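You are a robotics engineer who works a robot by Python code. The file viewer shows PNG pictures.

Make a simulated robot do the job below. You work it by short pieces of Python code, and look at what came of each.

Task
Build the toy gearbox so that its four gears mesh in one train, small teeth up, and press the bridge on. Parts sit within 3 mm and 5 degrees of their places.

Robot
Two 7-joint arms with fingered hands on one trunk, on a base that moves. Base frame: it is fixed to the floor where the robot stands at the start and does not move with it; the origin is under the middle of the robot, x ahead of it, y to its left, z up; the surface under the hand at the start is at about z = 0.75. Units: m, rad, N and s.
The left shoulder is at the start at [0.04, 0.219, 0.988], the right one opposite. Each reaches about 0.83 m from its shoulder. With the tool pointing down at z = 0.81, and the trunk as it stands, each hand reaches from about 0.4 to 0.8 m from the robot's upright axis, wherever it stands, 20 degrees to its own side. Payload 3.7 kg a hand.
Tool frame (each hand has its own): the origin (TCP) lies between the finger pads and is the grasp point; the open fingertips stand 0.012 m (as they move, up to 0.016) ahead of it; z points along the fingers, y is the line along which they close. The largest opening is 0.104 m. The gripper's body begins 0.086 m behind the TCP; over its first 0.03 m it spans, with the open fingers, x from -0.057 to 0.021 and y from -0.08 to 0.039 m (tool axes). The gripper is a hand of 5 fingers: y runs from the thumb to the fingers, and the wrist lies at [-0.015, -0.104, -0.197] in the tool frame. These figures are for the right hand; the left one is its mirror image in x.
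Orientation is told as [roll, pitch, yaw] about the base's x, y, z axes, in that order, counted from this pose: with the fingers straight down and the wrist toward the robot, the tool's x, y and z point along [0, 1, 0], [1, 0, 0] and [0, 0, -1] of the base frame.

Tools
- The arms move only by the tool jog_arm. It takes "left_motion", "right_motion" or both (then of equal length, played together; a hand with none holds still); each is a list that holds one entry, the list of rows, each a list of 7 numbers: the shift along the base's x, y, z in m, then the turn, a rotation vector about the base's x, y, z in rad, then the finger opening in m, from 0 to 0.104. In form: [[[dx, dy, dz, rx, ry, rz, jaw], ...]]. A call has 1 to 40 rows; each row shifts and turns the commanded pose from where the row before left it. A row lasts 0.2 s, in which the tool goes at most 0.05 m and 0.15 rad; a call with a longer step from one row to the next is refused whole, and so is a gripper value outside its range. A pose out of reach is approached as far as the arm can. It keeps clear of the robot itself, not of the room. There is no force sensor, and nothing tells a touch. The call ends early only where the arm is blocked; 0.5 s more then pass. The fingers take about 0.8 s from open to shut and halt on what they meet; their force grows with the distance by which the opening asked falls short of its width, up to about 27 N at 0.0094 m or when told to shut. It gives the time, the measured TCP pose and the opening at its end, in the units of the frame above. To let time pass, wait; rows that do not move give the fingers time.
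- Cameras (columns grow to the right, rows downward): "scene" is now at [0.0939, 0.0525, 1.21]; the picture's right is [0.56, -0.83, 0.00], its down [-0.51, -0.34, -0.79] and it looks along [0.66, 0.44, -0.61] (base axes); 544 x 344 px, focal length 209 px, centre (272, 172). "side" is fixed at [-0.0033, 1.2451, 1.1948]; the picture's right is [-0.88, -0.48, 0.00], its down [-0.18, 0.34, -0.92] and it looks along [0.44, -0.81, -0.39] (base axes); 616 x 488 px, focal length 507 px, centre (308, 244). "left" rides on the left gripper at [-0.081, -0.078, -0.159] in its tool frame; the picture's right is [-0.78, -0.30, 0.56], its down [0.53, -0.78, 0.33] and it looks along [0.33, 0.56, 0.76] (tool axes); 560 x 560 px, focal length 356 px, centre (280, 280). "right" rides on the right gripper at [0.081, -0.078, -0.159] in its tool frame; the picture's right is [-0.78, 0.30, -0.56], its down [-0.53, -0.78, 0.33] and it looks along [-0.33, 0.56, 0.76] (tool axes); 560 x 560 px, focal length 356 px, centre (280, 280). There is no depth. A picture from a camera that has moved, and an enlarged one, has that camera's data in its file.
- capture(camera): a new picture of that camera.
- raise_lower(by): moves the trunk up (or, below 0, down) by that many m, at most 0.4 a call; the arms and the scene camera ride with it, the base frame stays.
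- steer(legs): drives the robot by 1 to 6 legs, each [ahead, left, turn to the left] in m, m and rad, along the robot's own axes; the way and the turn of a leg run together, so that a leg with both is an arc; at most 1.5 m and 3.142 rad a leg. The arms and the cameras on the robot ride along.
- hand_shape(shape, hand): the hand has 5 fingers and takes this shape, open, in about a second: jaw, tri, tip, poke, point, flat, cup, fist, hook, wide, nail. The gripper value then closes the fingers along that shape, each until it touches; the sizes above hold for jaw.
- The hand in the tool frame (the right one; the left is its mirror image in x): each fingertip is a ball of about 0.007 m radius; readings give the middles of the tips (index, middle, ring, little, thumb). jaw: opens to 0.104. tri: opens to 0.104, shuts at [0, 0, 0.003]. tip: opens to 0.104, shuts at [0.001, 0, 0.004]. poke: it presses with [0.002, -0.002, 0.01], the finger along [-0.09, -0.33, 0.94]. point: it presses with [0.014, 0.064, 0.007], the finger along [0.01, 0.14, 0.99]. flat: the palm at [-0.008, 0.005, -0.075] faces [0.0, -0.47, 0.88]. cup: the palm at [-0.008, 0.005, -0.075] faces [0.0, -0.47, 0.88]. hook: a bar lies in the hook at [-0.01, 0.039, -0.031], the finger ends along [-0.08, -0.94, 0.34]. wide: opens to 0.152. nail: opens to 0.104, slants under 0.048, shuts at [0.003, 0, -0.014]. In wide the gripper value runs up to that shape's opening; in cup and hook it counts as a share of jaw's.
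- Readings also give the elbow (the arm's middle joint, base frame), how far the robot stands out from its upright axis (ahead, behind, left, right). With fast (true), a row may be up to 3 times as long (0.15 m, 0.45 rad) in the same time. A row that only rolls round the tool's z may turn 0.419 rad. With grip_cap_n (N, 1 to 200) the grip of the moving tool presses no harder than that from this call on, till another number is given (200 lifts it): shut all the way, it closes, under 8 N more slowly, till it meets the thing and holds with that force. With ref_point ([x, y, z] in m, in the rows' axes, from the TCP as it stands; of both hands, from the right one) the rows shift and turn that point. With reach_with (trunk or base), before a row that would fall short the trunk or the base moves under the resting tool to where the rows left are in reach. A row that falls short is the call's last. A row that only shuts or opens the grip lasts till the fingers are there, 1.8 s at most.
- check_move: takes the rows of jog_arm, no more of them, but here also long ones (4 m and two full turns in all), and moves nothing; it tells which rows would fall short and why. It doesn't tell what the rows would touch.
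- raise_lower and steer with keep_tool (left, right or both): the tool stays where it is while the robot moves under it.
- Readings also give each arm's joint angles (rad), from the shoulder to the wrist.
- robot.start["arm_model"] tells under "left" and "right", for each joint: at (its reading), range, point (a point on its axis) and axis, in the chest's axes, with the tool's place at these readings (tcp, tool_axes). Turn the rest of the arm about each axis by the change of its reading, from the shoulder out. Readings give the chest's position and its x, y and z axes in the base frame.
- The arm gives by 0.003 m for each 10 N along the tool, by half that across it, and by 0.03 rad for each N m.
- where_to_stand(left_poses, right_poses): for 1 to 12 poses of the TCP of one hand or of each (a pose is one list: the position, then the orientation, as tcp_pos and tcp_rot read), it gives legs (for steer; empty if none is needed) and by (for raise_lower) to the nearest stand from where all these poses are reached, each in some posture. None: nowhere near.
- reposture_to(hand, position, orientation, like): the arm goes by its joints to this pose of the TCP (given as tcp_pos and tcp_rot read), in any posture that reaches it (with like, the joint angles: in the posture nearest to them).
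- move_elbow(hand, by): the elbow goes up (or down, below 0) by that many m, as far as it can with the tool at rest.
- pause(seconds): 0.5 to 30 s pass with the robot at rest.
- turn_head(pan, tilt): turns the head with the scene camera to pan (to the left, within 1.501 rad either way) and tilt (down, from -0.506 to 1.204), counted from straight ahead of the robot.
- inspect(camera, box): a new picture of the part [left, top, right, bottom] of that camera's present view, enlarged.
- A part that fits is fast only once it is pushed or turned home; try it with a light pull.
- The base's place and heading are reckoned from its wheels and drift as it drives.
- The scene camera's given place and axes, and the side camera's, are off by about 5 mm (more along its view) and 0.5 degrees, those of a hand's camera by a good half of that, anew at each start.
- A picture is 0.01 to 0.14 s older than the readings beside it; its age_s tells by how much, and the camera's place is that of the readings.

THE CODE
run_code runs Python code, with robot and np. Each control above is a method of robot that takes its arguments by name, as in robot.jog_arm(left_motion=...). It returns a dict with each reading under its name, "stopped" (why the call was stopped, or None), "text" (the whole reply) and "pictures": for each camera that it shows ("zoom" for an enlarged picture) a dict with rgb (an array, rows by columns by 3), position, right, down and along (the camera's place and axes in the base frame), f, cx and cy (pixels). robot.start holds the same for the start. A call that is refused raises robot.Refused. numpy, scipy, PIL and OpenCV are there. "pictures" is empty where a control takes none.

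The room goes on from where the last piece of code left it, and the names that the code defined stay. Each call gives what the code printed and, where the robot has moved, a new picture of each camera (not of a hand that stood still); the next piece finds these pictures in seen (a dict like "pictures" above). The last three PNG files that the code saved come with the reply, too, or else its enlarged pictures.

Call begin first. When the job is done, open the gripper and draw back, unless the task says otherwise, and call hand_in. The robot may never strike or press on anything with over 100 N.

Request:
begin()

```text
The code runs in /workdir/runs/start0.
time_s: 0.0
left_tcp_pos: [0.3013, 0.3872, 1.0004]
left_tcp_rot: [-0.002, -0.003, 0.002]
left_grip_width: 0.1038
left_shape: jaw
left_fingertips: [[-0.0063, 0.0578, 0.0037], [0.0108, 0.0595, 0.0044], [0.0282, 0.0598, -0.0008], [0.0427, 0.0565, -0.0187], [0.0, -0.0592, 0.0025]]
left_joint angles: [0.874, 2.066, -0.276, 2.176, 1.967, -1.29, 0.426]
left_elbow: [-0.0596, 0.502, 1.097]
right_tcp_pos: [0.4201, 0.065, 0.9861]
right_tcp_rot: [0.0, 0.0, 0.003]
right_grip_width: 0.1038
right_shape: jaw
right_fingertips: [[0.0058, 0.0581, 0.0029], [-0.0108, 0.0594, 0.0038], [-0.0288, 0.0596, 0.0002], [-0.0425, 0.0565, -0.0191], [-0.0004, -0.0592, 0.002]]
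right_joint angles: [2.016, 0.126, -1.382, 1.705, -1.749, 1.756, -1.595]
right_elbow: [0.3248, -0.2375, 1.1282]
trunk travel left (down, up): [-0.225, 0.246]
robot x, y, heading: [-0.0001, 0.0011, -0.004]
stands out: [0.496, 0.428, 0.579, 0.292]
chest position: [0.0002, 0.0014, 0.9874]
chest axes: [[1.0, 0.0, 0.0], [0.0, 1.0, -0.002], [0.0, 0.002, 1.0]]
head pan, tilt: [0.595, 0.658]
at 0 s; pictures: scene, right, left, side
```

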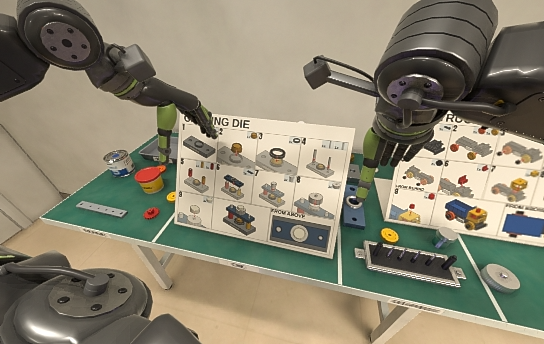

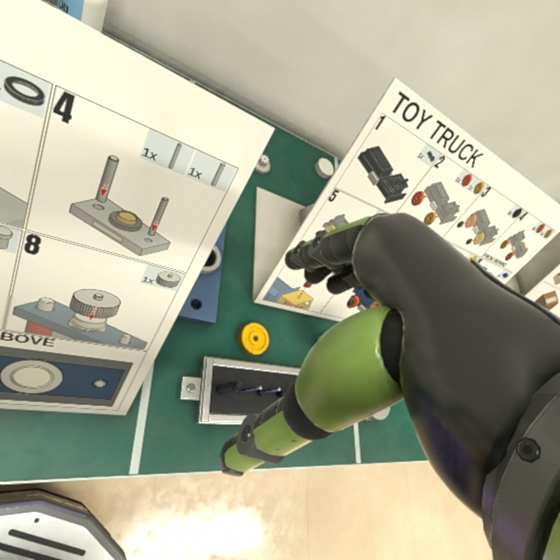

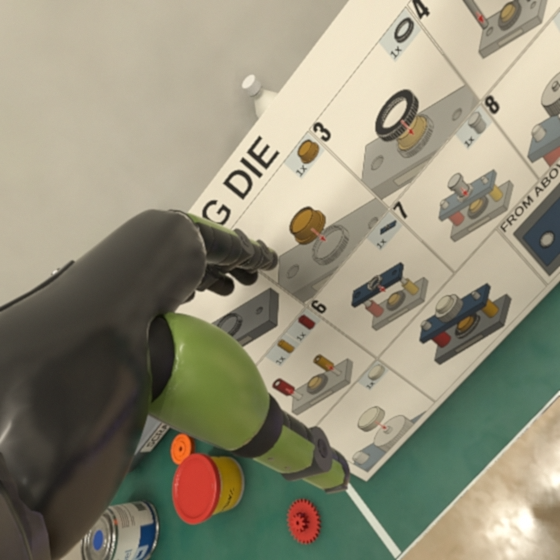

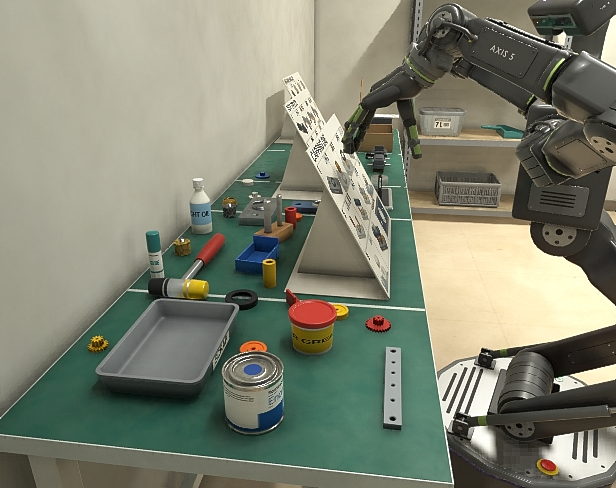

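```python
import json
print(robot.start.keys())
print(json.dumps(robot.start['arm_model'],default=str)[:3000])
from PIL import Image
def save(p,name):
    Image.fromarray(np.asarray(p['rgb']).astype(np.uint8)).save(name)
r=robot.inspect(camera='scene',box=[330,170,544,320]); save(r['pictures']['zoom'],'a.png'); print(r['text'])
r=robot.inspect(camera='scene',box=[50,130,220,250]); save(r['pictures']['zoom'],'b.png')
r=robot.inspect(camera='side',box=[60,260,440,470]); save(r['pictures']['zoom'],'c.png')
```

```text
dict_keys(['stopped', 'text', 'time_s', 'left_tcp_pos', 'left_tcp_rot', 'left_grip_width', 'left_shape', 'left_fingertips', 'left_joint angles', 'left_elbow', 'right_tcp_pos', 'right_tcp_rot', 'right_grip_width', 'right_shape', 'right_fingertips', 'right_joint angles', 'right_elbow', 'trunk travel left (down, up)', 'robot x, y, heading', 'stands out', 'chest position', 'chest axes', 'head pan, tilt', 'pictures', 'arm_model'])
{"left": {"at": [0.87389, 2.0663, -0.27524, 2.17712, 1.96629, -1.29032, 0.42586], "range": [[-1.15192, 2.96706], [-0.40143, 2.56563], [-2.56563, 2.56563], [0.03491, 2.51327], [-2.86234, 2.86234], [-2.00713, 2.00713], [-3.00197, 3.00197]], "point": [[0.04, 0.1486, 0.0009], [0.04, 0.2171, 0.001], [0.0053, 0.3008, 0.0302], [-0.0596, 0.4985, 0.1101], [0.0247, 0.4774, 0.1504], [0.1971, 0.3985, 0.2113], [0.2302, 0.3987, 0.1674]], "axis": [[0.0, -1.0, -0.002], [0.6418, -0.0016, 0.7669], [0.3646, -0.8791, -0.3069], [0.4748, 0.459, -0.7509], [-0.866, 0.3958, -0.3056], [-0.3278, -0.9108, -0.251], [-0.6026, -0.003, 0.798]], "slides": [false, false, false, false, false, false, false], "tcp": [0.3018, 0.3842, 0.0141], "tool_axes": [[-0.0021, 1.0, 0.0022], [1.0, 0.0021, 0.001], [0.001, 0.0022, -1.0]]}, "right": {"at": [2.01638, 0.12566, -1.38248, 1.70606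, -1.74865, 1.75528, -1.59506], "range": [[-1.15192, 2.96706], [-0.40143, 2.56563], [-2.56563, 2.56563], [0.03491, 2.51327], [-2.86234, 2.86234], [-2.00713, 2.00713], [-3.00197, 3.00197]], "point": [[0.04, -0.1526, 0.0003], [0.04, -0.2212, 0.0001], [0.1252, -0.2332, 0.0408], [0.3246, -0.2417, 0.1401], [0.3339, -0.1496, 0.1646], [0.3159, 0.046, 0.1973], [0.349, 0.0461, 0.1534]], "axis": [[0.0, -1.0, -0.002], [0.4309, 0.0018, -0.9024], [0.8953, -0.1262, 0.4273], [-0.4445, -0.1876, 0.8759], [-0.0906, 0.9822, 0.1643], [-0.7986, 0.027, -0.6013], [0.6016, 0.0024, -0.7988]], "slides": [false, false, false, false, false, false, false], "tcp": [0.4203, 0.0616, 0.0001], "tool_axes": [[0.0007, 1.0, 0.0035], [1.0, -0.0007, -0.0003], [-0.0003, 0.0035, -1.0]]}}
2.29 times; it has an f, cx and cy of its own
at 0 s; pictures: a.png, b.png, c.png
```

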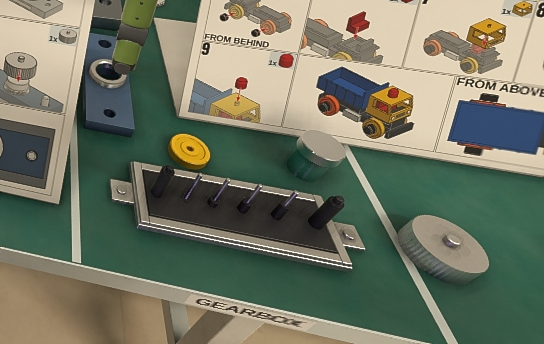

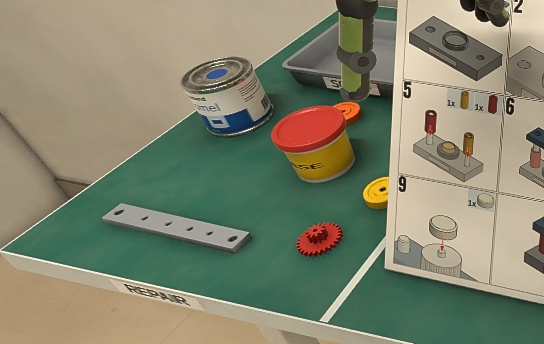

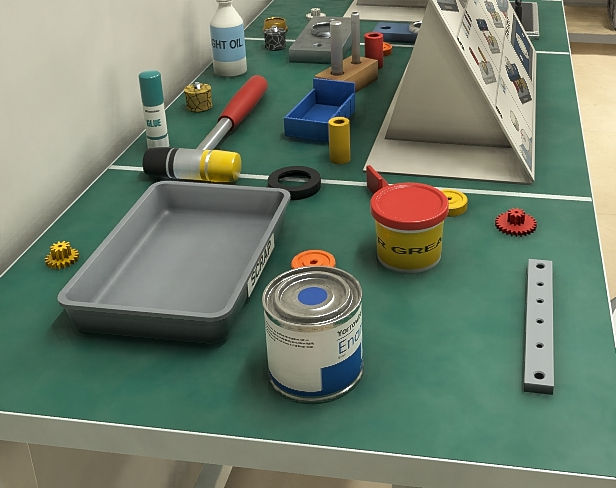

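```python
ims=[]
for pan,tilt in [(0,0.6),(-0.7,0.6),(-1.3,0.5)]:
    robot.turn_head(pan=pan,tilt=tilt)
    p=robot.capture(camera='scene')['pictures']['scene']
    ims.append(p['rgb'])
Image.fromarray(np.vstack(ims).astype(np.uint8)).resize((816,1548),Image.LANCZOS).save('a.png')
r=robot.inspect(camera='side',box=[200,130,420,260]); save(r['pictures']['zoom'],'b.png')
r=robot.inspect(camera='side',box=[210,160,340,240]); save(r['pictures']['zoom'],'c.png')
```

```text
at 4 s; pictures: scene, side, a.png, b.png, c.png
```

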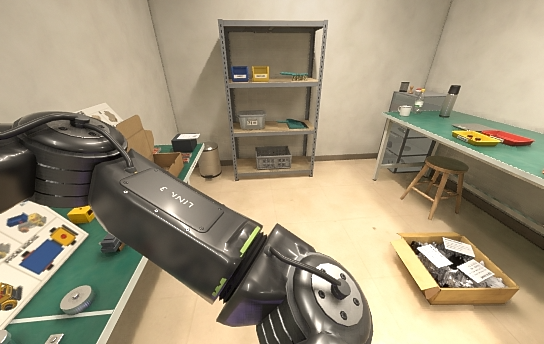

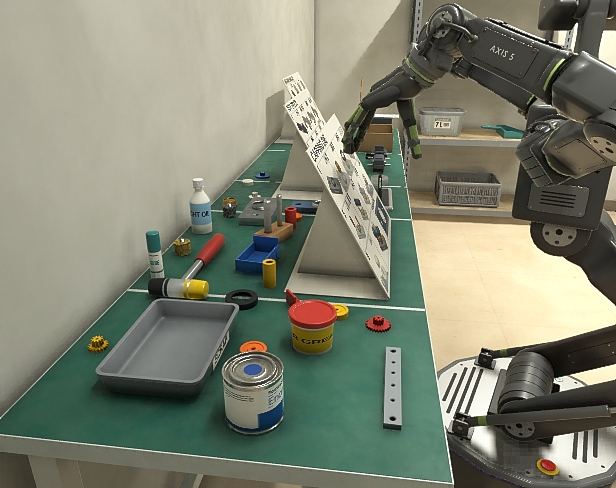

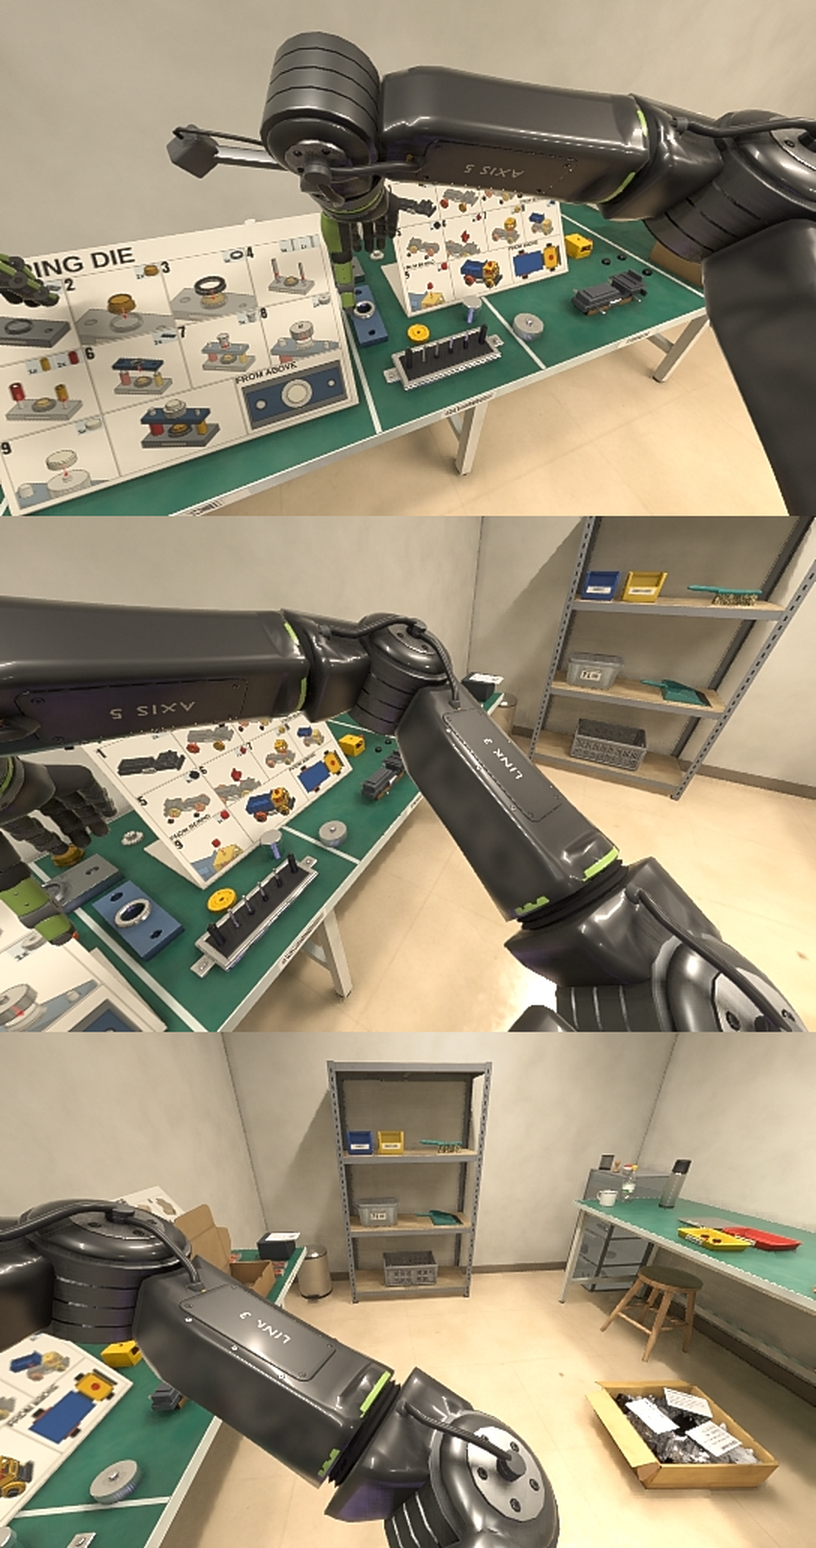

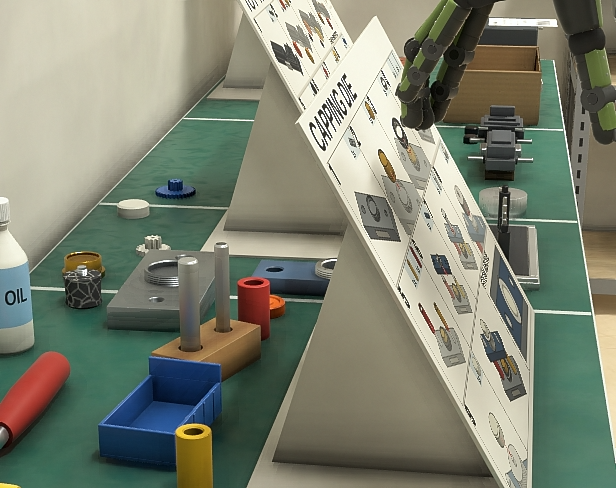

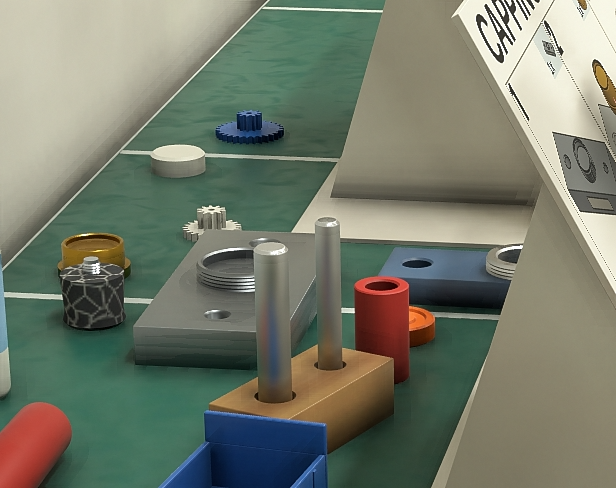

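```python
from scipy.spatial.transform import Rotation as Rot
import cv2
def ray(p,u,v):
    d=np.array(p['along'])+np.array(p['right'])*(u-p['cx'])/p['f']+np.array(p['down'])*(v-p['cy'])/p['f']
    return np.array(p['position'],float),d/np.linalg.norm(d)
def onz(p,u,v,z=0.75):
    o,d=ray(p,u,v); return o+d*(z-o[2])/d[2]
def proj(p,X):
    q=np.asarray(X,float)-np.array(p['position']); w=q@np.array(p['along'])
    return np.stack([p['cx']+p['f']*(q@np.array(p['right']))/w,p['cy']+p['f']*(q@np.array(p['down']))/w],-1)
def tri(obs):
    A=np.zeros((3,3));b=np.zeros(3)
    for p,u,v in obs:
        o,d=ray(p,u,v);M=np.eye(3)-np.outer(d,d);A+=M;b+=M@o
    X=np.linalg.solve(A,b)
    return X,[np.round(proj(p,X)-[u,v],1) for p,u,v in obs]
np.set_printoptions(precision=4,suppress=True,linewidth=160)
S=robot.start['pictures']['side'];C=robot.start['pictures']['scene'];R0=robot.start['pictures']['right'];L0=robot.start['pictures']['left']
print('red',tri([(S,378,324),(C,151,213),(L0,304,522)]))
for n,(u,v) in dict(red=(378,325),yellow=(97,346),white=(254.5,196),blue=(262.5,180),br1=(393,350),br2=(393,423),tl=(0,436),tfr=(455,487),tfr2=(427,311),tfr3=(402,150),tb=(128,289),tb2=(268,150),tray=(160,360),can=(254,415),grease=(312,342)).items():
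    print(n,onz(S,u,v))
for n,(u,v) in dict(base1=(375,255),base2=(447,268),e1=(340,285),e2=(540,335),e0=(50,210)).items(): print(n,onz(C,u,v))
for n,(u,v) in dict(white=(262,165),cap=(324,170),yw=(254,338),b1=(190,388)).items(): print(n,onz(R0,u,v))
```

```text
red (array([0.2309, 0.5633, 0.7519]), [array([2.8, 0.9]), array([-0.5, -0.1]), array([-1.8, -5.5])])
red [0.2359 0.5629 0.75  ]
yellow [0.5917 0.8239 0.75  ]
white [0.8078 0.075  0.75  ]
blue [ 0.8813 -0.0799  0.75  ]
br1 [0.1903 0.6184 0.75  ]
br2 [0.1377 0.7655 0.75  ]
tl [0.5414 1.0089 0.75  ]
tfr [0.0478 0.8246 0.75  ]
tfr2 [0.1782 0.4806 0.75  ]
tfr3 [ 0.6308 -0.7211  0.75  ]
tb [0.6917 0.6672 0.75  ]
tb2 [ 1.1058 -0.4638  0.75  ]
tray [0.4816 0.8048 0.75  ]
can [0.2958 0.8352 0.75  ]
grease [0.3078 0.6578 0.75  ]
base1 [0.4568 0.0012 0.75  ]
base2 [ 0.515  -0.1412  0.75  ]
e1 [0.3433 0.0463 0.75  ]
e2 [ 0.4609 -0.2809  0.75  ]
e0 [0.0739 0.817  0.75  ]
white [0.8005 0.0758 0.75  ]
cap [ 0.9    -0.0313  0.75  ]
yw [ 0.5291 -0.0219  0.75  ]
b1 [0.4372 0.0284 0.75  ]
at 4 s; pictures: none, as the robot has not moved
```

```python
r=robot.raise_lower(by=0.22); print(r['text'])
robot.turn_head(pan=0.3,tilt=0.85)
def state():
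    return robot.turn_head(pan=HEAD[0],tilt=HEAD[1])
HEAD=[0.3,0.85]
```

```text
time_s: 7.5
left_tcp_pos: [0.3026, 0.388, 1.2193]
left_tcp_rot: [-0.004, -0.001, 0.002]
left_grip_width: 0.1038
left_shape: jaw
left_fingertips: [[-0.0063, 0.0578, 0.0037], [0.0108, 0.0595, 0.0044], [0.0282, 0.0598, -0.0008], [0.0427, 0.0565, -0.0187], [0.0, -0.0592, 0.0025]]
left_joint angles: [0.871, 2.065, -0.269, 2.173, 1.97, -1.295, 0.424]
left_elbow: [-0.0577, 0.5009, 1.315]
right_tcp_pos: [0.4214, 0.0669, 1.2071]
right_tcp_rot: [-0.001, 0.002, 0.001]
right_grip_width: 0.1038
right_shape: jaw
right_fingertips: [[0.0058, 0.0581, 0.0029], [-0.0108, 0.0594, 0.0038], [-0.0288, 0.0596, 0.0002], [-0.0425, 0.0565, -0.0191], [-0.0004, -0.0592, 0.002]]
right_joint angles: [2.021, 0.126, -1.382, 1.703, -1.744, 1.758, -1.597]
right_elbow: [0.3252, -0.2411, 1.3476]
trunk travel left (down, up): [-0.445, 0.026]
robot x, y, heading: [-0.0001, 0.0011, -0.004]
stands out: [0.497, 0.313, 0.58, 0.291]
chest position: [0.0009, 0.0016, 1.2055]
chest axes: [[1.0, 0.0, -0.0008], [0.0, 1.0, -0.0021], [0.0008, 0.0021, 1.0]]
head pan, tilt: [-1.299, 0.499]
at 10 s; pictures: scene, right, left, side
```

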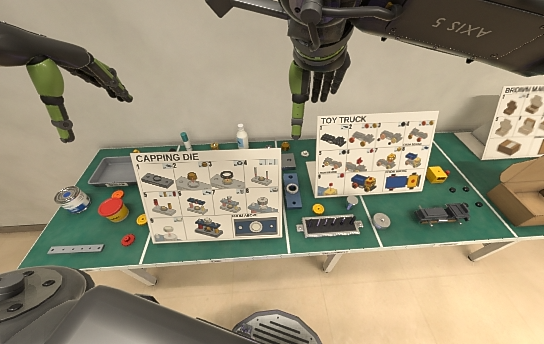

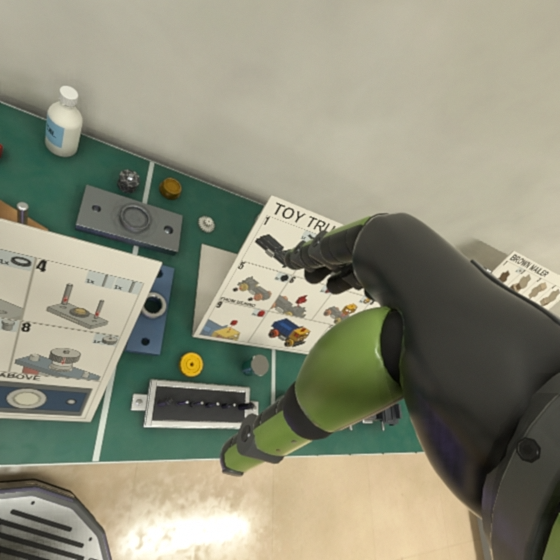

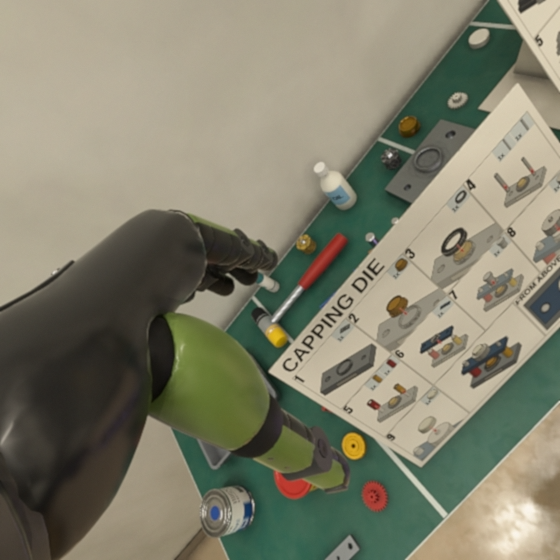

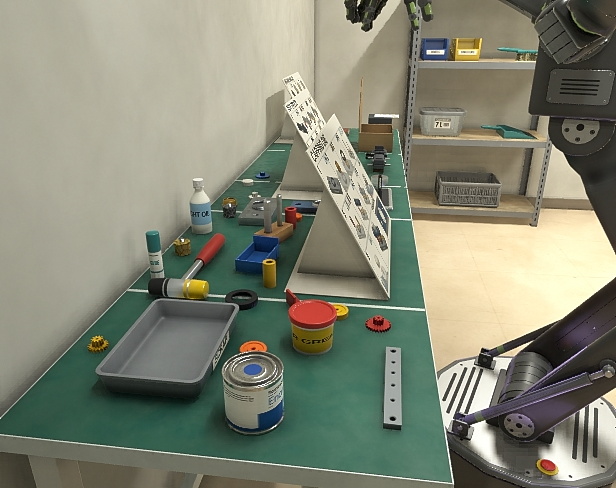

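```python
C1=seen['scene'];R1=seen['right'];L1=seen['left']
th=np.radians(20.7)
U=np.array([np.cos(th),np.sin(th),0]);V=np.array([-np.sin(th),np.cos(th),0]);Z=np.array([0,0,1.])
def uv(X): return np.array([np.dot(X,U),np.dot(X,V),X[2]])
def xyz(u,v,z): return u*U+v*V+z*Z
def T(n,obs):
    X,e=tri(obs);print(n,X,uv(X),e);return X
T('cap TL',[(C1,130,151),(L1,269,374),(S,307,171)])
T('cap TR',[(C1,282,148),(L1,519,84),(R1,162,263),(S,334,113)])
T('cap BL',[(C1,153,243),(L1,423,466),(S,389,298)])
T('cap BR',[(C1,283,237),(R1,91,422)])
T('truck TL',[(C1,316,116),(R1,272,196),(R0,395,78),(S,284,78)])
T('truck TR',[(C1,438,111),(S,298,72)])
T('truck BL',[(C1,314,198),(R1,193,337),(R0,253,302)])
T('white',[(C1,305,153),(R1,206,224),(R0,262,164),(L1,457,101)])
T('yw',[(C1,318,209),(R1,191,364),(R0,254,338)])
T('red',[(C1,128,240),(L1,374,496),(L0,304,521),(S,378,324)])
T('cap',[(L1,479,37),(R0,324,168),(S,247.6,181.5)])
for n,(u,v) in dict(e1=(25,269),e2=(290,254),e3=(382,248),e4=(520,238),b1=(100,149),b2=(455,133),tbr=(423,190)).items(): print(n,uv(onz(C1,u,v)))
r=robot.inspect(camera='right',box=[120,340,280,460]); save(r['pictures']['zoom'],'a.png')
r=robot.inspect(camera='scene',box=[270,130,400,260]); save(r['pictures']['zoom'],'b.png')
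```

```text
cap TL [0.3898 0.5402 0.9932] [0.5555 0.3675 0.9932] [array([0.2, 4.5]), array([-0.6, -0. ]), array([-5.1, -5.7])]
cap TR [0.5291 0.1269 1.0126] [ 0.5398 -0.0683  1.0126] [array([ 0.7, -0. ]), array([-5.3,  0.3]), array([-0.6,  1.7]), array([1. , 0.1])]
cap BL [0.2452 0.4724 0.7531] [0.3963 0.3553 0.7531] [array([-0.1,  0.4]), array([-3. , -3.4]), array([2.6, 0.3])]
cap BR [0.389  0.0772 0.7546] [ 0.3912 -0.0653  0.7546] [array([-0., -0.]), array([-0.,  0.])]
truck TL [0.685  0.0625 1.0468] [ 0.6629 -0.1837  1.0468] [array([ 0.2, -4.3]), array([-0.4, -4.5]), array([ 20.2, -25.5]), array([ 7.9, 14.1])]
truck TR [ 0.8637 -0.3177  1.0442] [ 0.6957 -0.6025  1.0442] [array([ 1. , -8.4]), array([4.6, 6.9])]
truck BL [0.5685 0.0031 0.7619] [ 0.5329 -0.198   0.7619] [array([ 0.8, -0.1]), array([-2. ,  0.6]), array([ 0.4, -1. ])]
white [0.7888 0.0822 0.7656] [ 0.7669 -0.2019  0.7656] [array([0.4, 0.7]), array([-0.7,  0.8]), array([-0.4, -2.8]), array([-0.2, -1.2])]
yw [ 0.526  -0.0172  0.7599] [ 0.486  -0.2021  0.7599] [array([ 0.4, -0. ]), array([-0.9,  0.8]), array([ 0.2, -1.2])]
red [0.2299 0.5627 0.7513] [0.414  0.4451 0.7513] [array([-1.2, -0. ]), array([-0.3, -2.7]), array([-0.8, -3.8]), array([3.5, 1.2])]
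cap [ 0.9042 -0.0315  0.7529] [ 0.8347 -0.3491  0.7529] [array([-1.3,  1.3]), array([ 1.6, -0.1]), array([0.4, 0.3])]
e1 [0.3411 0.7139 0.75  ]
e2 [ 0.3364 -0.0822  0.75  ]
e3 [ 0.3371 -0.3782  0.75  ]
e4 [ 0.3415 -0.848   0.75  ]
b1 [0.8726 0.7439 0.75  ]
b2 [ 0.8872 -0.9874  0.75  ]
tbr [ 0.5515 -0.6332  0.75  ]
at 10 s; pictures: a.png, b.png
```

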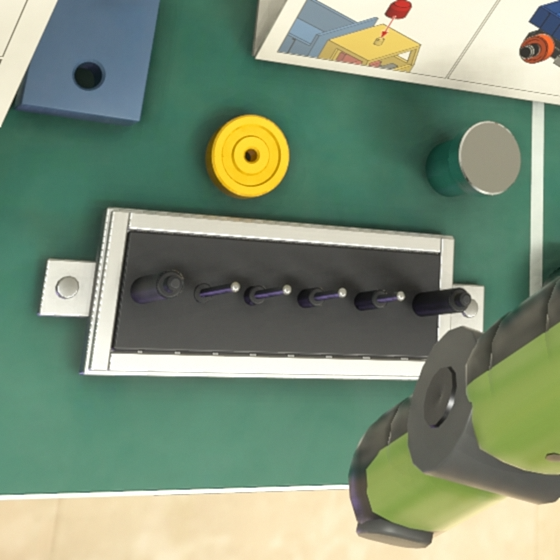

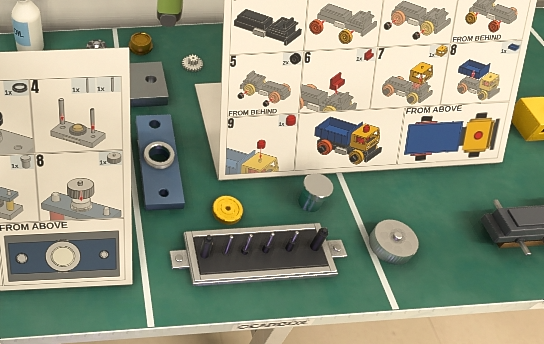

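```python
for n,(u,v) in dict(w1=(5,233),w2=(45,230),leg1=(150,284),leg2=(328,270),leg3=(471,258)).items(): print(n,uv(onz(C1,u,v,0)))
r=robot.steer(legs=[[0,0,th+0.004]]); print(r['text'])
HEAD=[0,0.85]; state();
```

```text
w1 [0.876  1.8508 0.    ]
w2 [0.8824 1.581  0.    ]
leg1 [0.475  0.7115 0.    ]
leg2 [ 0.4873 -0.394   0.    ]
leg3 [ 0.5027 -1.3569  0.    ]
time_s: 11.0
left_tcp_pos: [0.1376, 0.4723, 1.2193]
left_tcp_rot: [-0.003, -0.002, 0.378]
left_grip_width: 0.1038
left_shape: jaw
left_fingertips: [[-0.0063, 0.0578, 0.0037], [0.0108, 0.0595, 0.0044], [0.0282, 0.0598, -0.0008], [0.0427, 0.0565, -0.0187], [0.0, -0.0592, 0.0025]]
left_joint angles: [0.871, 2.066, -0.265, 2.173, 1.97, -1.295, 0.426]
left_elbow: [-0.2392, 0.4428, 1.3119]
right_tcp_pos: [0.3677, 0.2156, 1.2068]
right_tcp_rot: [-0.004, 0.002, 0.373]
right_grip_width: 0.1038
right_shape: jaw
right_fingertips: [[0.0058, 0.0581, 0.0029], [-0.0108, 0.0594, 0.0038], [-0.0288, 0.0596, 0.0002], [-0.0425, 0.0565, -0.0191], [-0.0004, -0.0592, 0.002]]
right_joint angles: [2.021, 0.127, -1.382, 1.703, -1.744, 1.758, -1.599]
right_elbow: [0.3901, -0.1039, 1.3511]
trunk travel left (down, up): [-0.443, 0.029]
robot x, y, heading: [-0.0013, -0.0003, 0.379]
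stands out: [0.497, 0.313, 0.58, 0.291]
chest position: [0.0001, 0.0027, 1.2054]
chest axes: [[0.9304, 0.3666, -0.0003], [-0.3666, 0.9304, -0.0026], [-0.0006, 0.0025, 1.0]]
head pan, tilt: [0.298, 0.848]
at 12 s; pictures: scene, right, left, side
```

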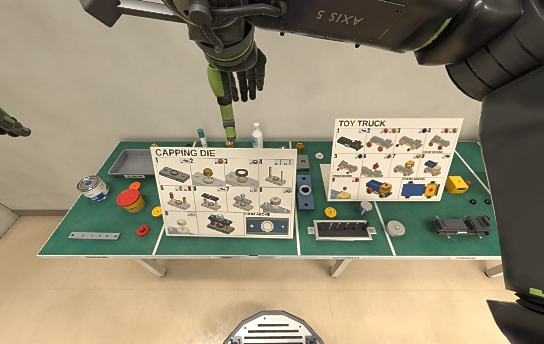

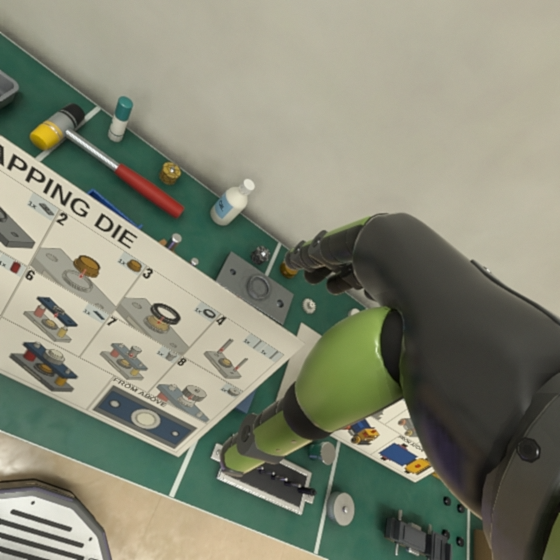

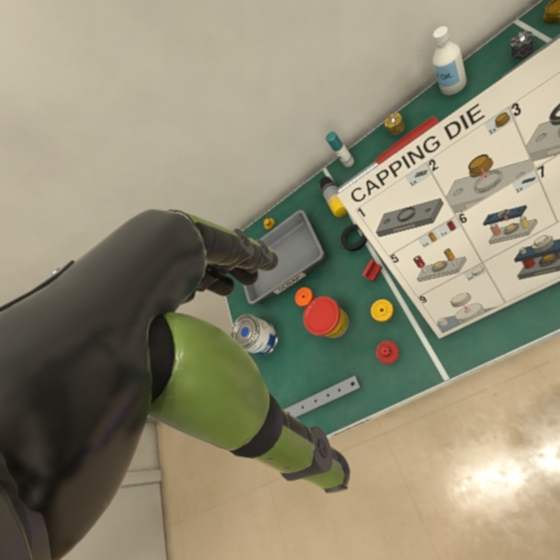

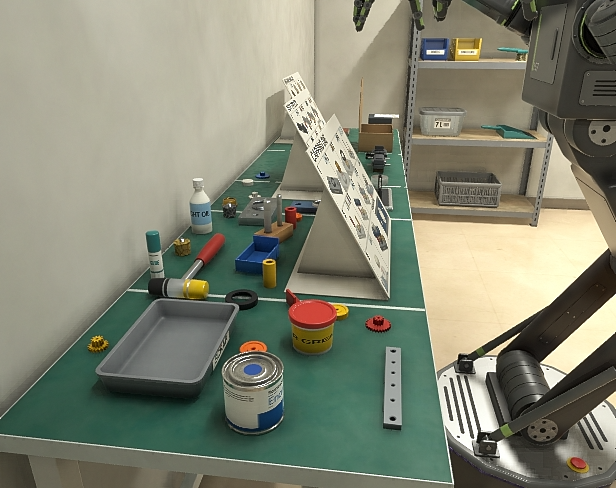

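```python
RZ0=np.array([[0,1,0],[1,0,0],[0,0,-1.]]).T
def Rof(rpy): return Rot.from_euler('xyz',rpy).as_matrix()@RZ0
def rpyof(R): return Rot.from_matrix(R@RZ0.T).as_euler('xyz')
def Rt(yaw=0,pitch=0,roll=0):
    # degrees, in the table frame: roll about u, pitch about v, then yaw
    return Rot.from_euler('xyz',[np.radians(roll),np.radians(pitch),np.radians(yaw)+th]).as_matrix()@RZ0
LAST={}
JAW={'left':0.104,'right':0.104}
def upd(r):
    if 'left_tcp_pos' in r: LAST.update({k:v for k,v in r.items() if k!='pictures'})
    return r
def state(): return upd(robot.turn_head(pan=HEAD[0],tilt=HEAD[1]))
def pose(h,r=None):
    r=r or LAST
    return np.array(r[h+'_tcp_pos']),Rof(r[h+'_tcp_rot'])
def rows_to(p0,R0_,p1,R1_,jaw,step=0.03,rstep=0.1):
    dp=np.asarray(p1)-p0; rv=Rot.from_matrix(R1_@R0_.T).as_rotvec()
    n=int(max(1,np.ceil(np.linalg.norm(dp)/step),np.ceil(np.linalg.norm(rv)/rstep)))
    return [[*map(float,dp/n),*map(float,rv/n),float(jaw)] for _ in range(n)]
def jog(h,rows,**kw):
    for i in range(0,len(rows),40):
        r=upd(robot.jog_arm(**{h+'_motion':[rows[i:i+40]]},**kw))
        JAW[h]=rows[min(i+39,len(rows)-1)][6]
        if r['stopped']: print('STOPPED',r['stopped']); break
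    return r
def goto(h,p,R=None,jaw=None,step=0.03,rstep=0.1,check=True,**kw):
    p0,R0_=pose(h)
    if R is None: R=R0_
    if jaw is None: jaw=JAW[h]
    rows=rows_to(p0,R0_,p,R,jaw,step,rstep)
    r=jog(h,rows,**kw)
    p1,R1_=pose(h)
    e=np.linalg.norm(p1-p); er=np.linalg.norm(Rot.from_matrix(R@R1_.T).as_rotvec())
    if e>0.004 or er>0.03: print('goto err',e,er,r['text'][:300])
    return r
def chk(h,pts):
    p0,R0_=pose(h);rows=[]
    for p,R in pts:
        rows.append([*map(float,np.asarray(p)-p0),*map(float,Rot.from_matrix(R@R0_.T).as_rotvec()),JAW[h]]);p0,R0_=np.asarray(p),R
    r=robot.check_move(**{h+'_motion':[rows]}); print(r['text']); return r
def show(h):
    p,R=pose(h); e=rpyof(R); e[2]-=th
    print(h,'uvz',uv(p),'rpy',np.degrees(e).round(1),'w',LAST[h+'_grip_width'],'q',LAST[h+'_joint angles'],'elbow',uv(np.array(LAST[h+'_elbow'])))
state()
chk('right',[(xyz(0.40,-0.25,1.2),Rt()),(xyz(0.40,-0.25,1.0),Rt()),(xyz(0.42,-0.25,0.85),Rt())])
```

```text
every row is in reach
right fingertips at the last pose, as now bent (base frame): [[0.532, -0.063, 0.849], [0.539, -0.078, 0.848], [0.545, -0.094, 0.852], [0.549, -0.109, 0.871], [0.425, -0.11, 0.85]]
at 13 s; pictures: scene, side
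```

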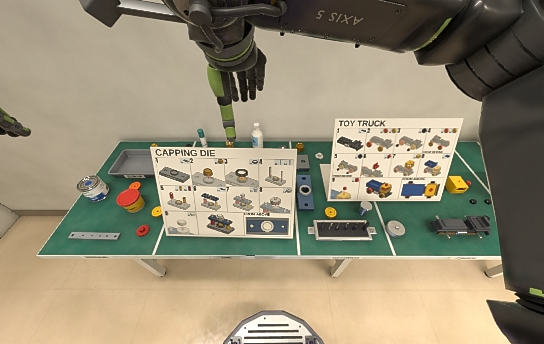

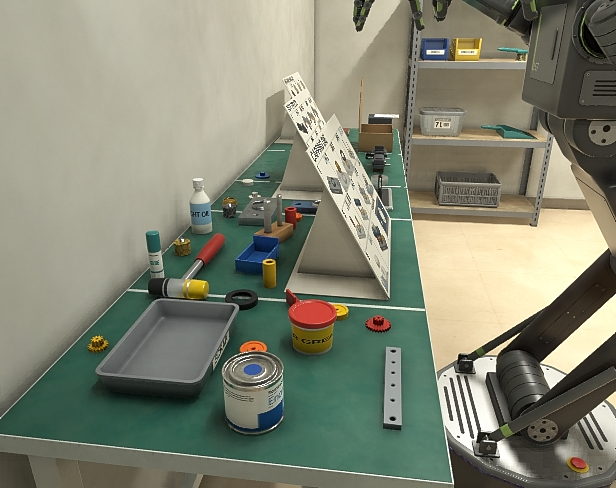

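```python
goto('right',xyz(0.42,-0.27,1.2),Rt(),step=0.04)
upd(robot.raise_lower(by=-0.12))
goto('right',xyz(0.42,-0.30,0.90),Rt(),step=0.04)
show('right');show('left')
```

```text
right uvz [ 0.4212 -0.2991  0.899 ] rpy [ 0.1 -0.1 -0.3] w 0.1037 q [1.573, 1.412, -1.539, 2.288, -2.075, 1.206, -2.154] elbow [ 0.1176 -0.5265  1.091 ]
left uvz [0.2948 0.3918 1.0989] rpy [-0.1 -0.1  1. ] w 0.1038 q [0.883, 2.065, -0.286, 2.175, 1.965, -1.292, 0.421] elbow [-0.0684  0.4993  1.1915]
at 20 s; pictures: scene, right, left, side
```

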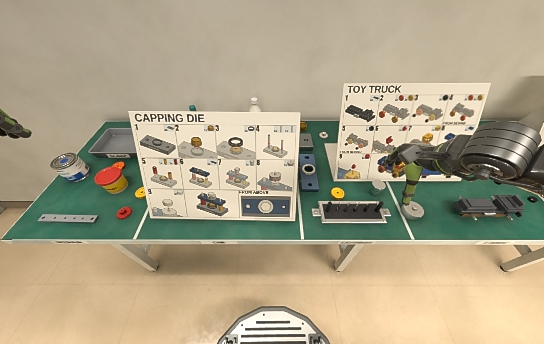

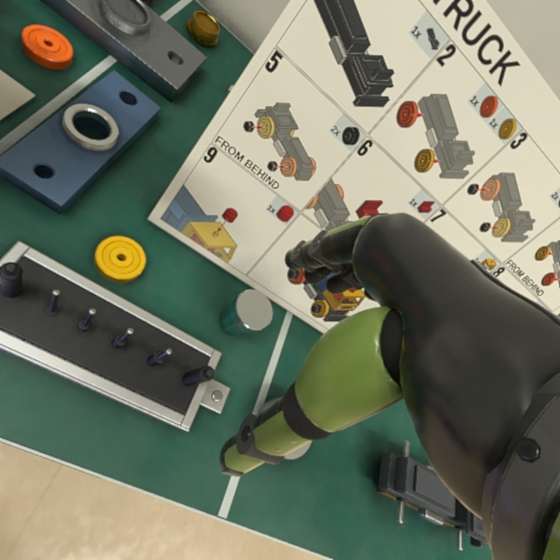

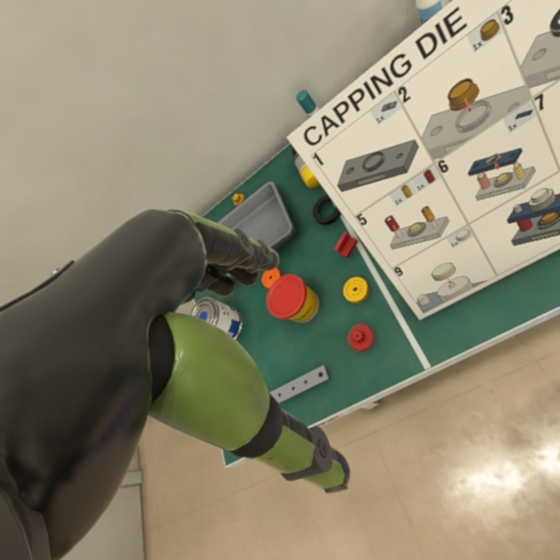

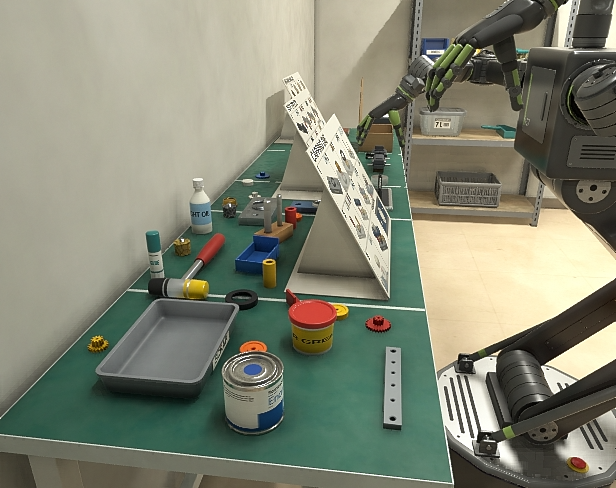

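```python
SH={}
def cam_now(h):
    return robot.capture(camera=h)['pictures'][h]
def zoom(cam,box,name=None,file=None):
    r=upd(robot.inspect(camera=cam,box=[float(b) for b in box])); p=r['pictures']['zoom']
    if cam in('left','right'): p['tcp']=pose(cam); p['hand']=cam
    if name: SH[name]=p
    if file: save(p,file)
    return p
def shot(cam,X,half,name=None,file=None):
    p=cam_now(cam); u,v=proj(p,X); H,W=p['rgb'].shape[:2]
    hv=half*H/W
    u=np.clip(u,half,W-half);v=np.clip(v,hv,H-hv)
    return zoom(cam,[round(u-half),round(v-hv),round(u+half),round(v+hv)],name,file)
GB=xyz(0.43,-0.225,0.78)
p=shot('right',GB,125,'g1','a.png'); print({k:v for k,v in p.items() if k!='rgb'})
goto('right',xyz(0.37,-0.25,0.86),Rt())
shot('right',GB,140,'g2','b.png')
goto('right',xyz(0.33,-0.20,0.86),Rt(yaw=-20,pitch=-20))
shot('right',GB,140,'g3','c.png')
show('right')
```

```text
{'position': array([ 0.3979, -0.0814,  1.0577]), 'right': array([ 0.5494, -0.6241,  0.5555]), 'down': array([-0.5405, -0.7725, -0.3335]), 'along': array([ 0.6373, -0.117 , -0.7617]), 'f': 797.8, 'cx': 627.2, 'cy': 190.4, 'age_s': 0.033, 'tcp': (array([ 0.4997, -0.1309,  0.899 ]), array([[-0.3485,  0.9373,  0.0006],
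       [ 0.9373,  0.3485,  0.0013],
       [ 0.001 ,  0.001 , -1.    ]])), 'hand': 'right'}
goto err 0.06409244679899696 0.49196427284809907 time_s: 21.6
left_tcp_pos: [0.1371, 0.4707, 1.0989]
left_tcp_rot: [-0.001, -0.002, 0.378]
left_grip_width: 0.1038
left_shape: jaw
left_fingertips: [[-0.0063, 0.0578, 0.0037], [0.0108, 0.0595, 0.0044], [0.0282, 0.0598, -0.0008], [0.0427, 0.0565, -0.0187], [0.0, -0.0592, 0.0025]]
left_joint angles: [0
right uvz [ 0.3688 -0.251   0.8623] rpy [-0.1 -0.2  0.2] w 0.1037 q [1.461, 1.379, -1.595, 2.512, -2.306, 1.271, -1.88] elbow [ 0.1292 -0.5237  1.0778]
at 22 s; pictures: scene, right, side, a.png, b.png, c.png
```

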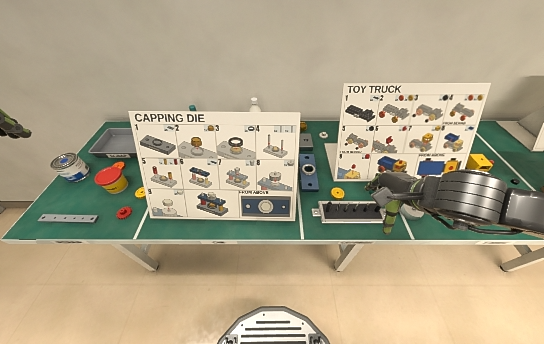

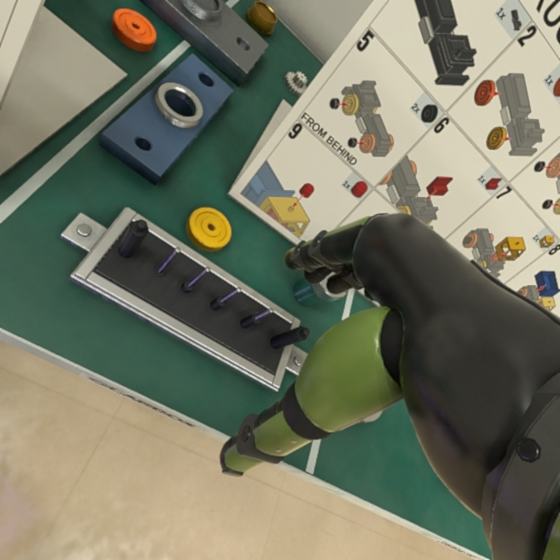

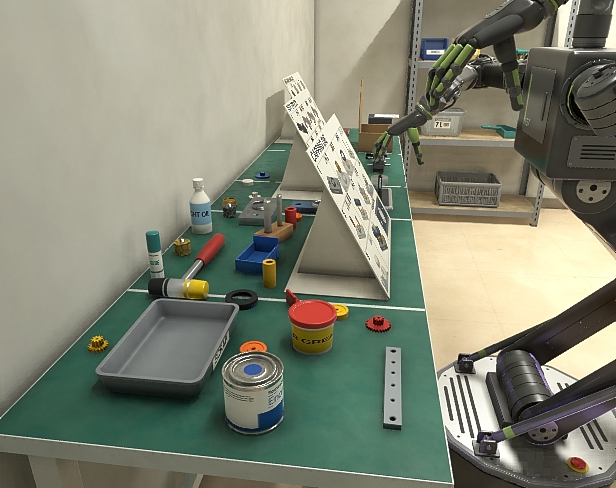

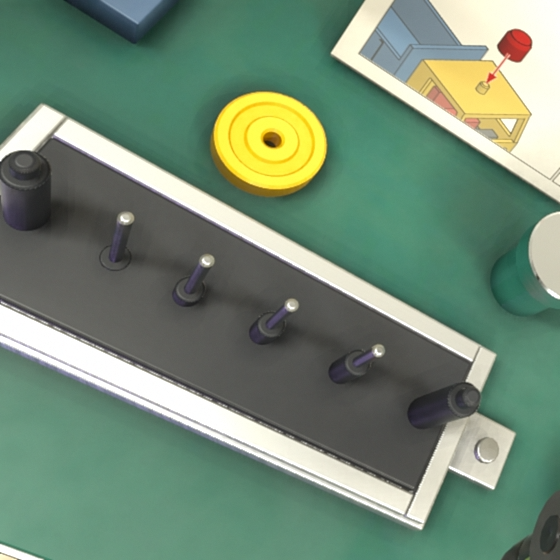

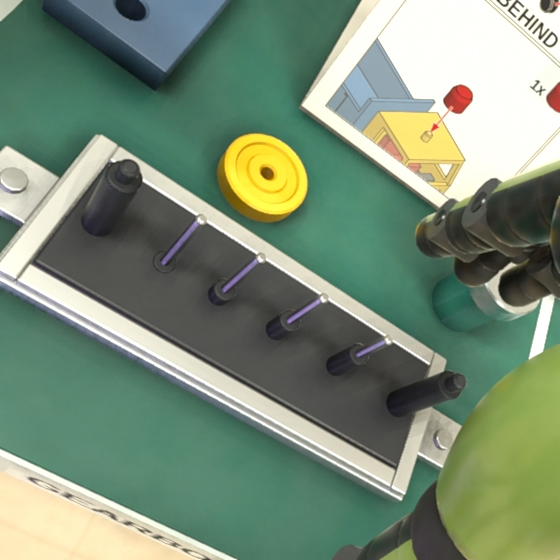

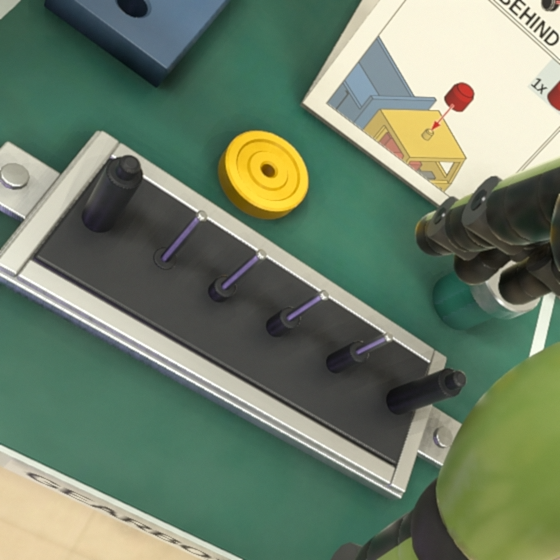

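```python
print(LAST['text'][-400:])
r=upd(robot.steer(legs=[[-0.14,-0.03,0]])); print(r['text'])
goto('right',xyz(0.35,-0.20,0.85),Rt(yaw=-20,pitch=-25))
show('right')
shot('right',GB,140,'g3','a.png')
goto('right',xyz(0.42,-0.24,0.86),Rt(yaw=0,pitch=0))
shot('right',GB,140,'g4','b.png')
goto('right',xyz(0.40,-0.26,0.86),Rt(yaw=35,pitch=0))
shot('right',GB,140,'g5','c.png')
show('right')
```

```text
shoulder); short by 0.013 m and 0.105 rad)
right joints allow a turn about the tool's z of: [0.0, -0.698]
trunk travel left (down, up): [-0.323, 0.149]
robot x, y, heading: [-0.0013, -0.0003, 0.379]
stands out: [0.441, 0.388, 0.577, 0.589]
chest position: [-0.0005, -0.0004, 1.0879]
chest axes: [[0.9304, 0.3666, 0.0005], [-0.3666, 0.9304, -0.0002], [-0.0005, 0.0, 1.0]]
head pan, tilt: [0.0, 0.848]
time_s: 23.4
left_tcp_pos: [0.0184, 0.3904, 1.1004]
left_tcp_rot: [-0.001, -0.004, 0.378]
left_grip_width: 0.1038
left_shape: jaw
left_fingertips: [[-0.0063, 0.0578, 0.0037], [0.0108, 0.0595, 0.0044], [0.0282, 0.0598, -0.0008], [0.0427, 0.0565, -0.0187], [0.0, -0.0592, 0.0025]]
left_joint angles: [0.883, 2.065, -0.284, 2.176, 1.965, -1.292, 0.422]
left_elbow: [-0.3585, 0.3658, 1.1944]
right_tcp_pos: [0.3127, -0.1843, 0.8607]
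right_tcp_rot: [-0.001, -0.005, 0.363]
right_grip_width: 0.1037
right_shape: jaw
right_fingertips: [[0.0058, 0.0581, 0.0029], [-0.0108, 0.0594, 0.0038], [-0.0288, 0.0596, 0.0002], [-0.0425, 0.0565, -0.0191], [-0.0004, -0.0592, 0.002]]
right_joint angles: [1.461, 1.377, -1.595, 2.512, -2.306, 1.272, -1.878]
right_elbow: [0.1877, -0.5274, 1.0784]
trunk travel left (down, up): [-0.325, 0.146]
robot x, y, heading: [-0.1224, -0.0819, 0.368]
stands out: [0.44, 0.388, 0.577, 0.589]
chest position: [-0.1219, -0.0809, 1.0876]
chest axes: [[0.9308, 0.3655, 0.0015], [-0.3655, 0.9308, 0.0], [-0.0015, -0.0005, 1.0]]
head pan, tilt: [0.0, 0.848]
right uvz [ 0.3497 -0.2006  0.8505] rpy [  0.  -25.  -20.2] w 0.1037 q [1.464, 0.705, -1.836, 2.217, -2.85, 1.766, -1.215] elbow [ 0.1582 -0.4376  1.0525]
right uvz [ 0.4006 -0.2586  0.8609] rpy [-0.2 -0.5 35.2] w 0.1037 q [1.616, 1.016, -1.728, 1.726, -1.658, 0.803, -2.995] elbow [ 0.0909 -0.5044  1.0923]
at 29 s; pictures: scene, right, left, side, a.png, b.png, c.png
```

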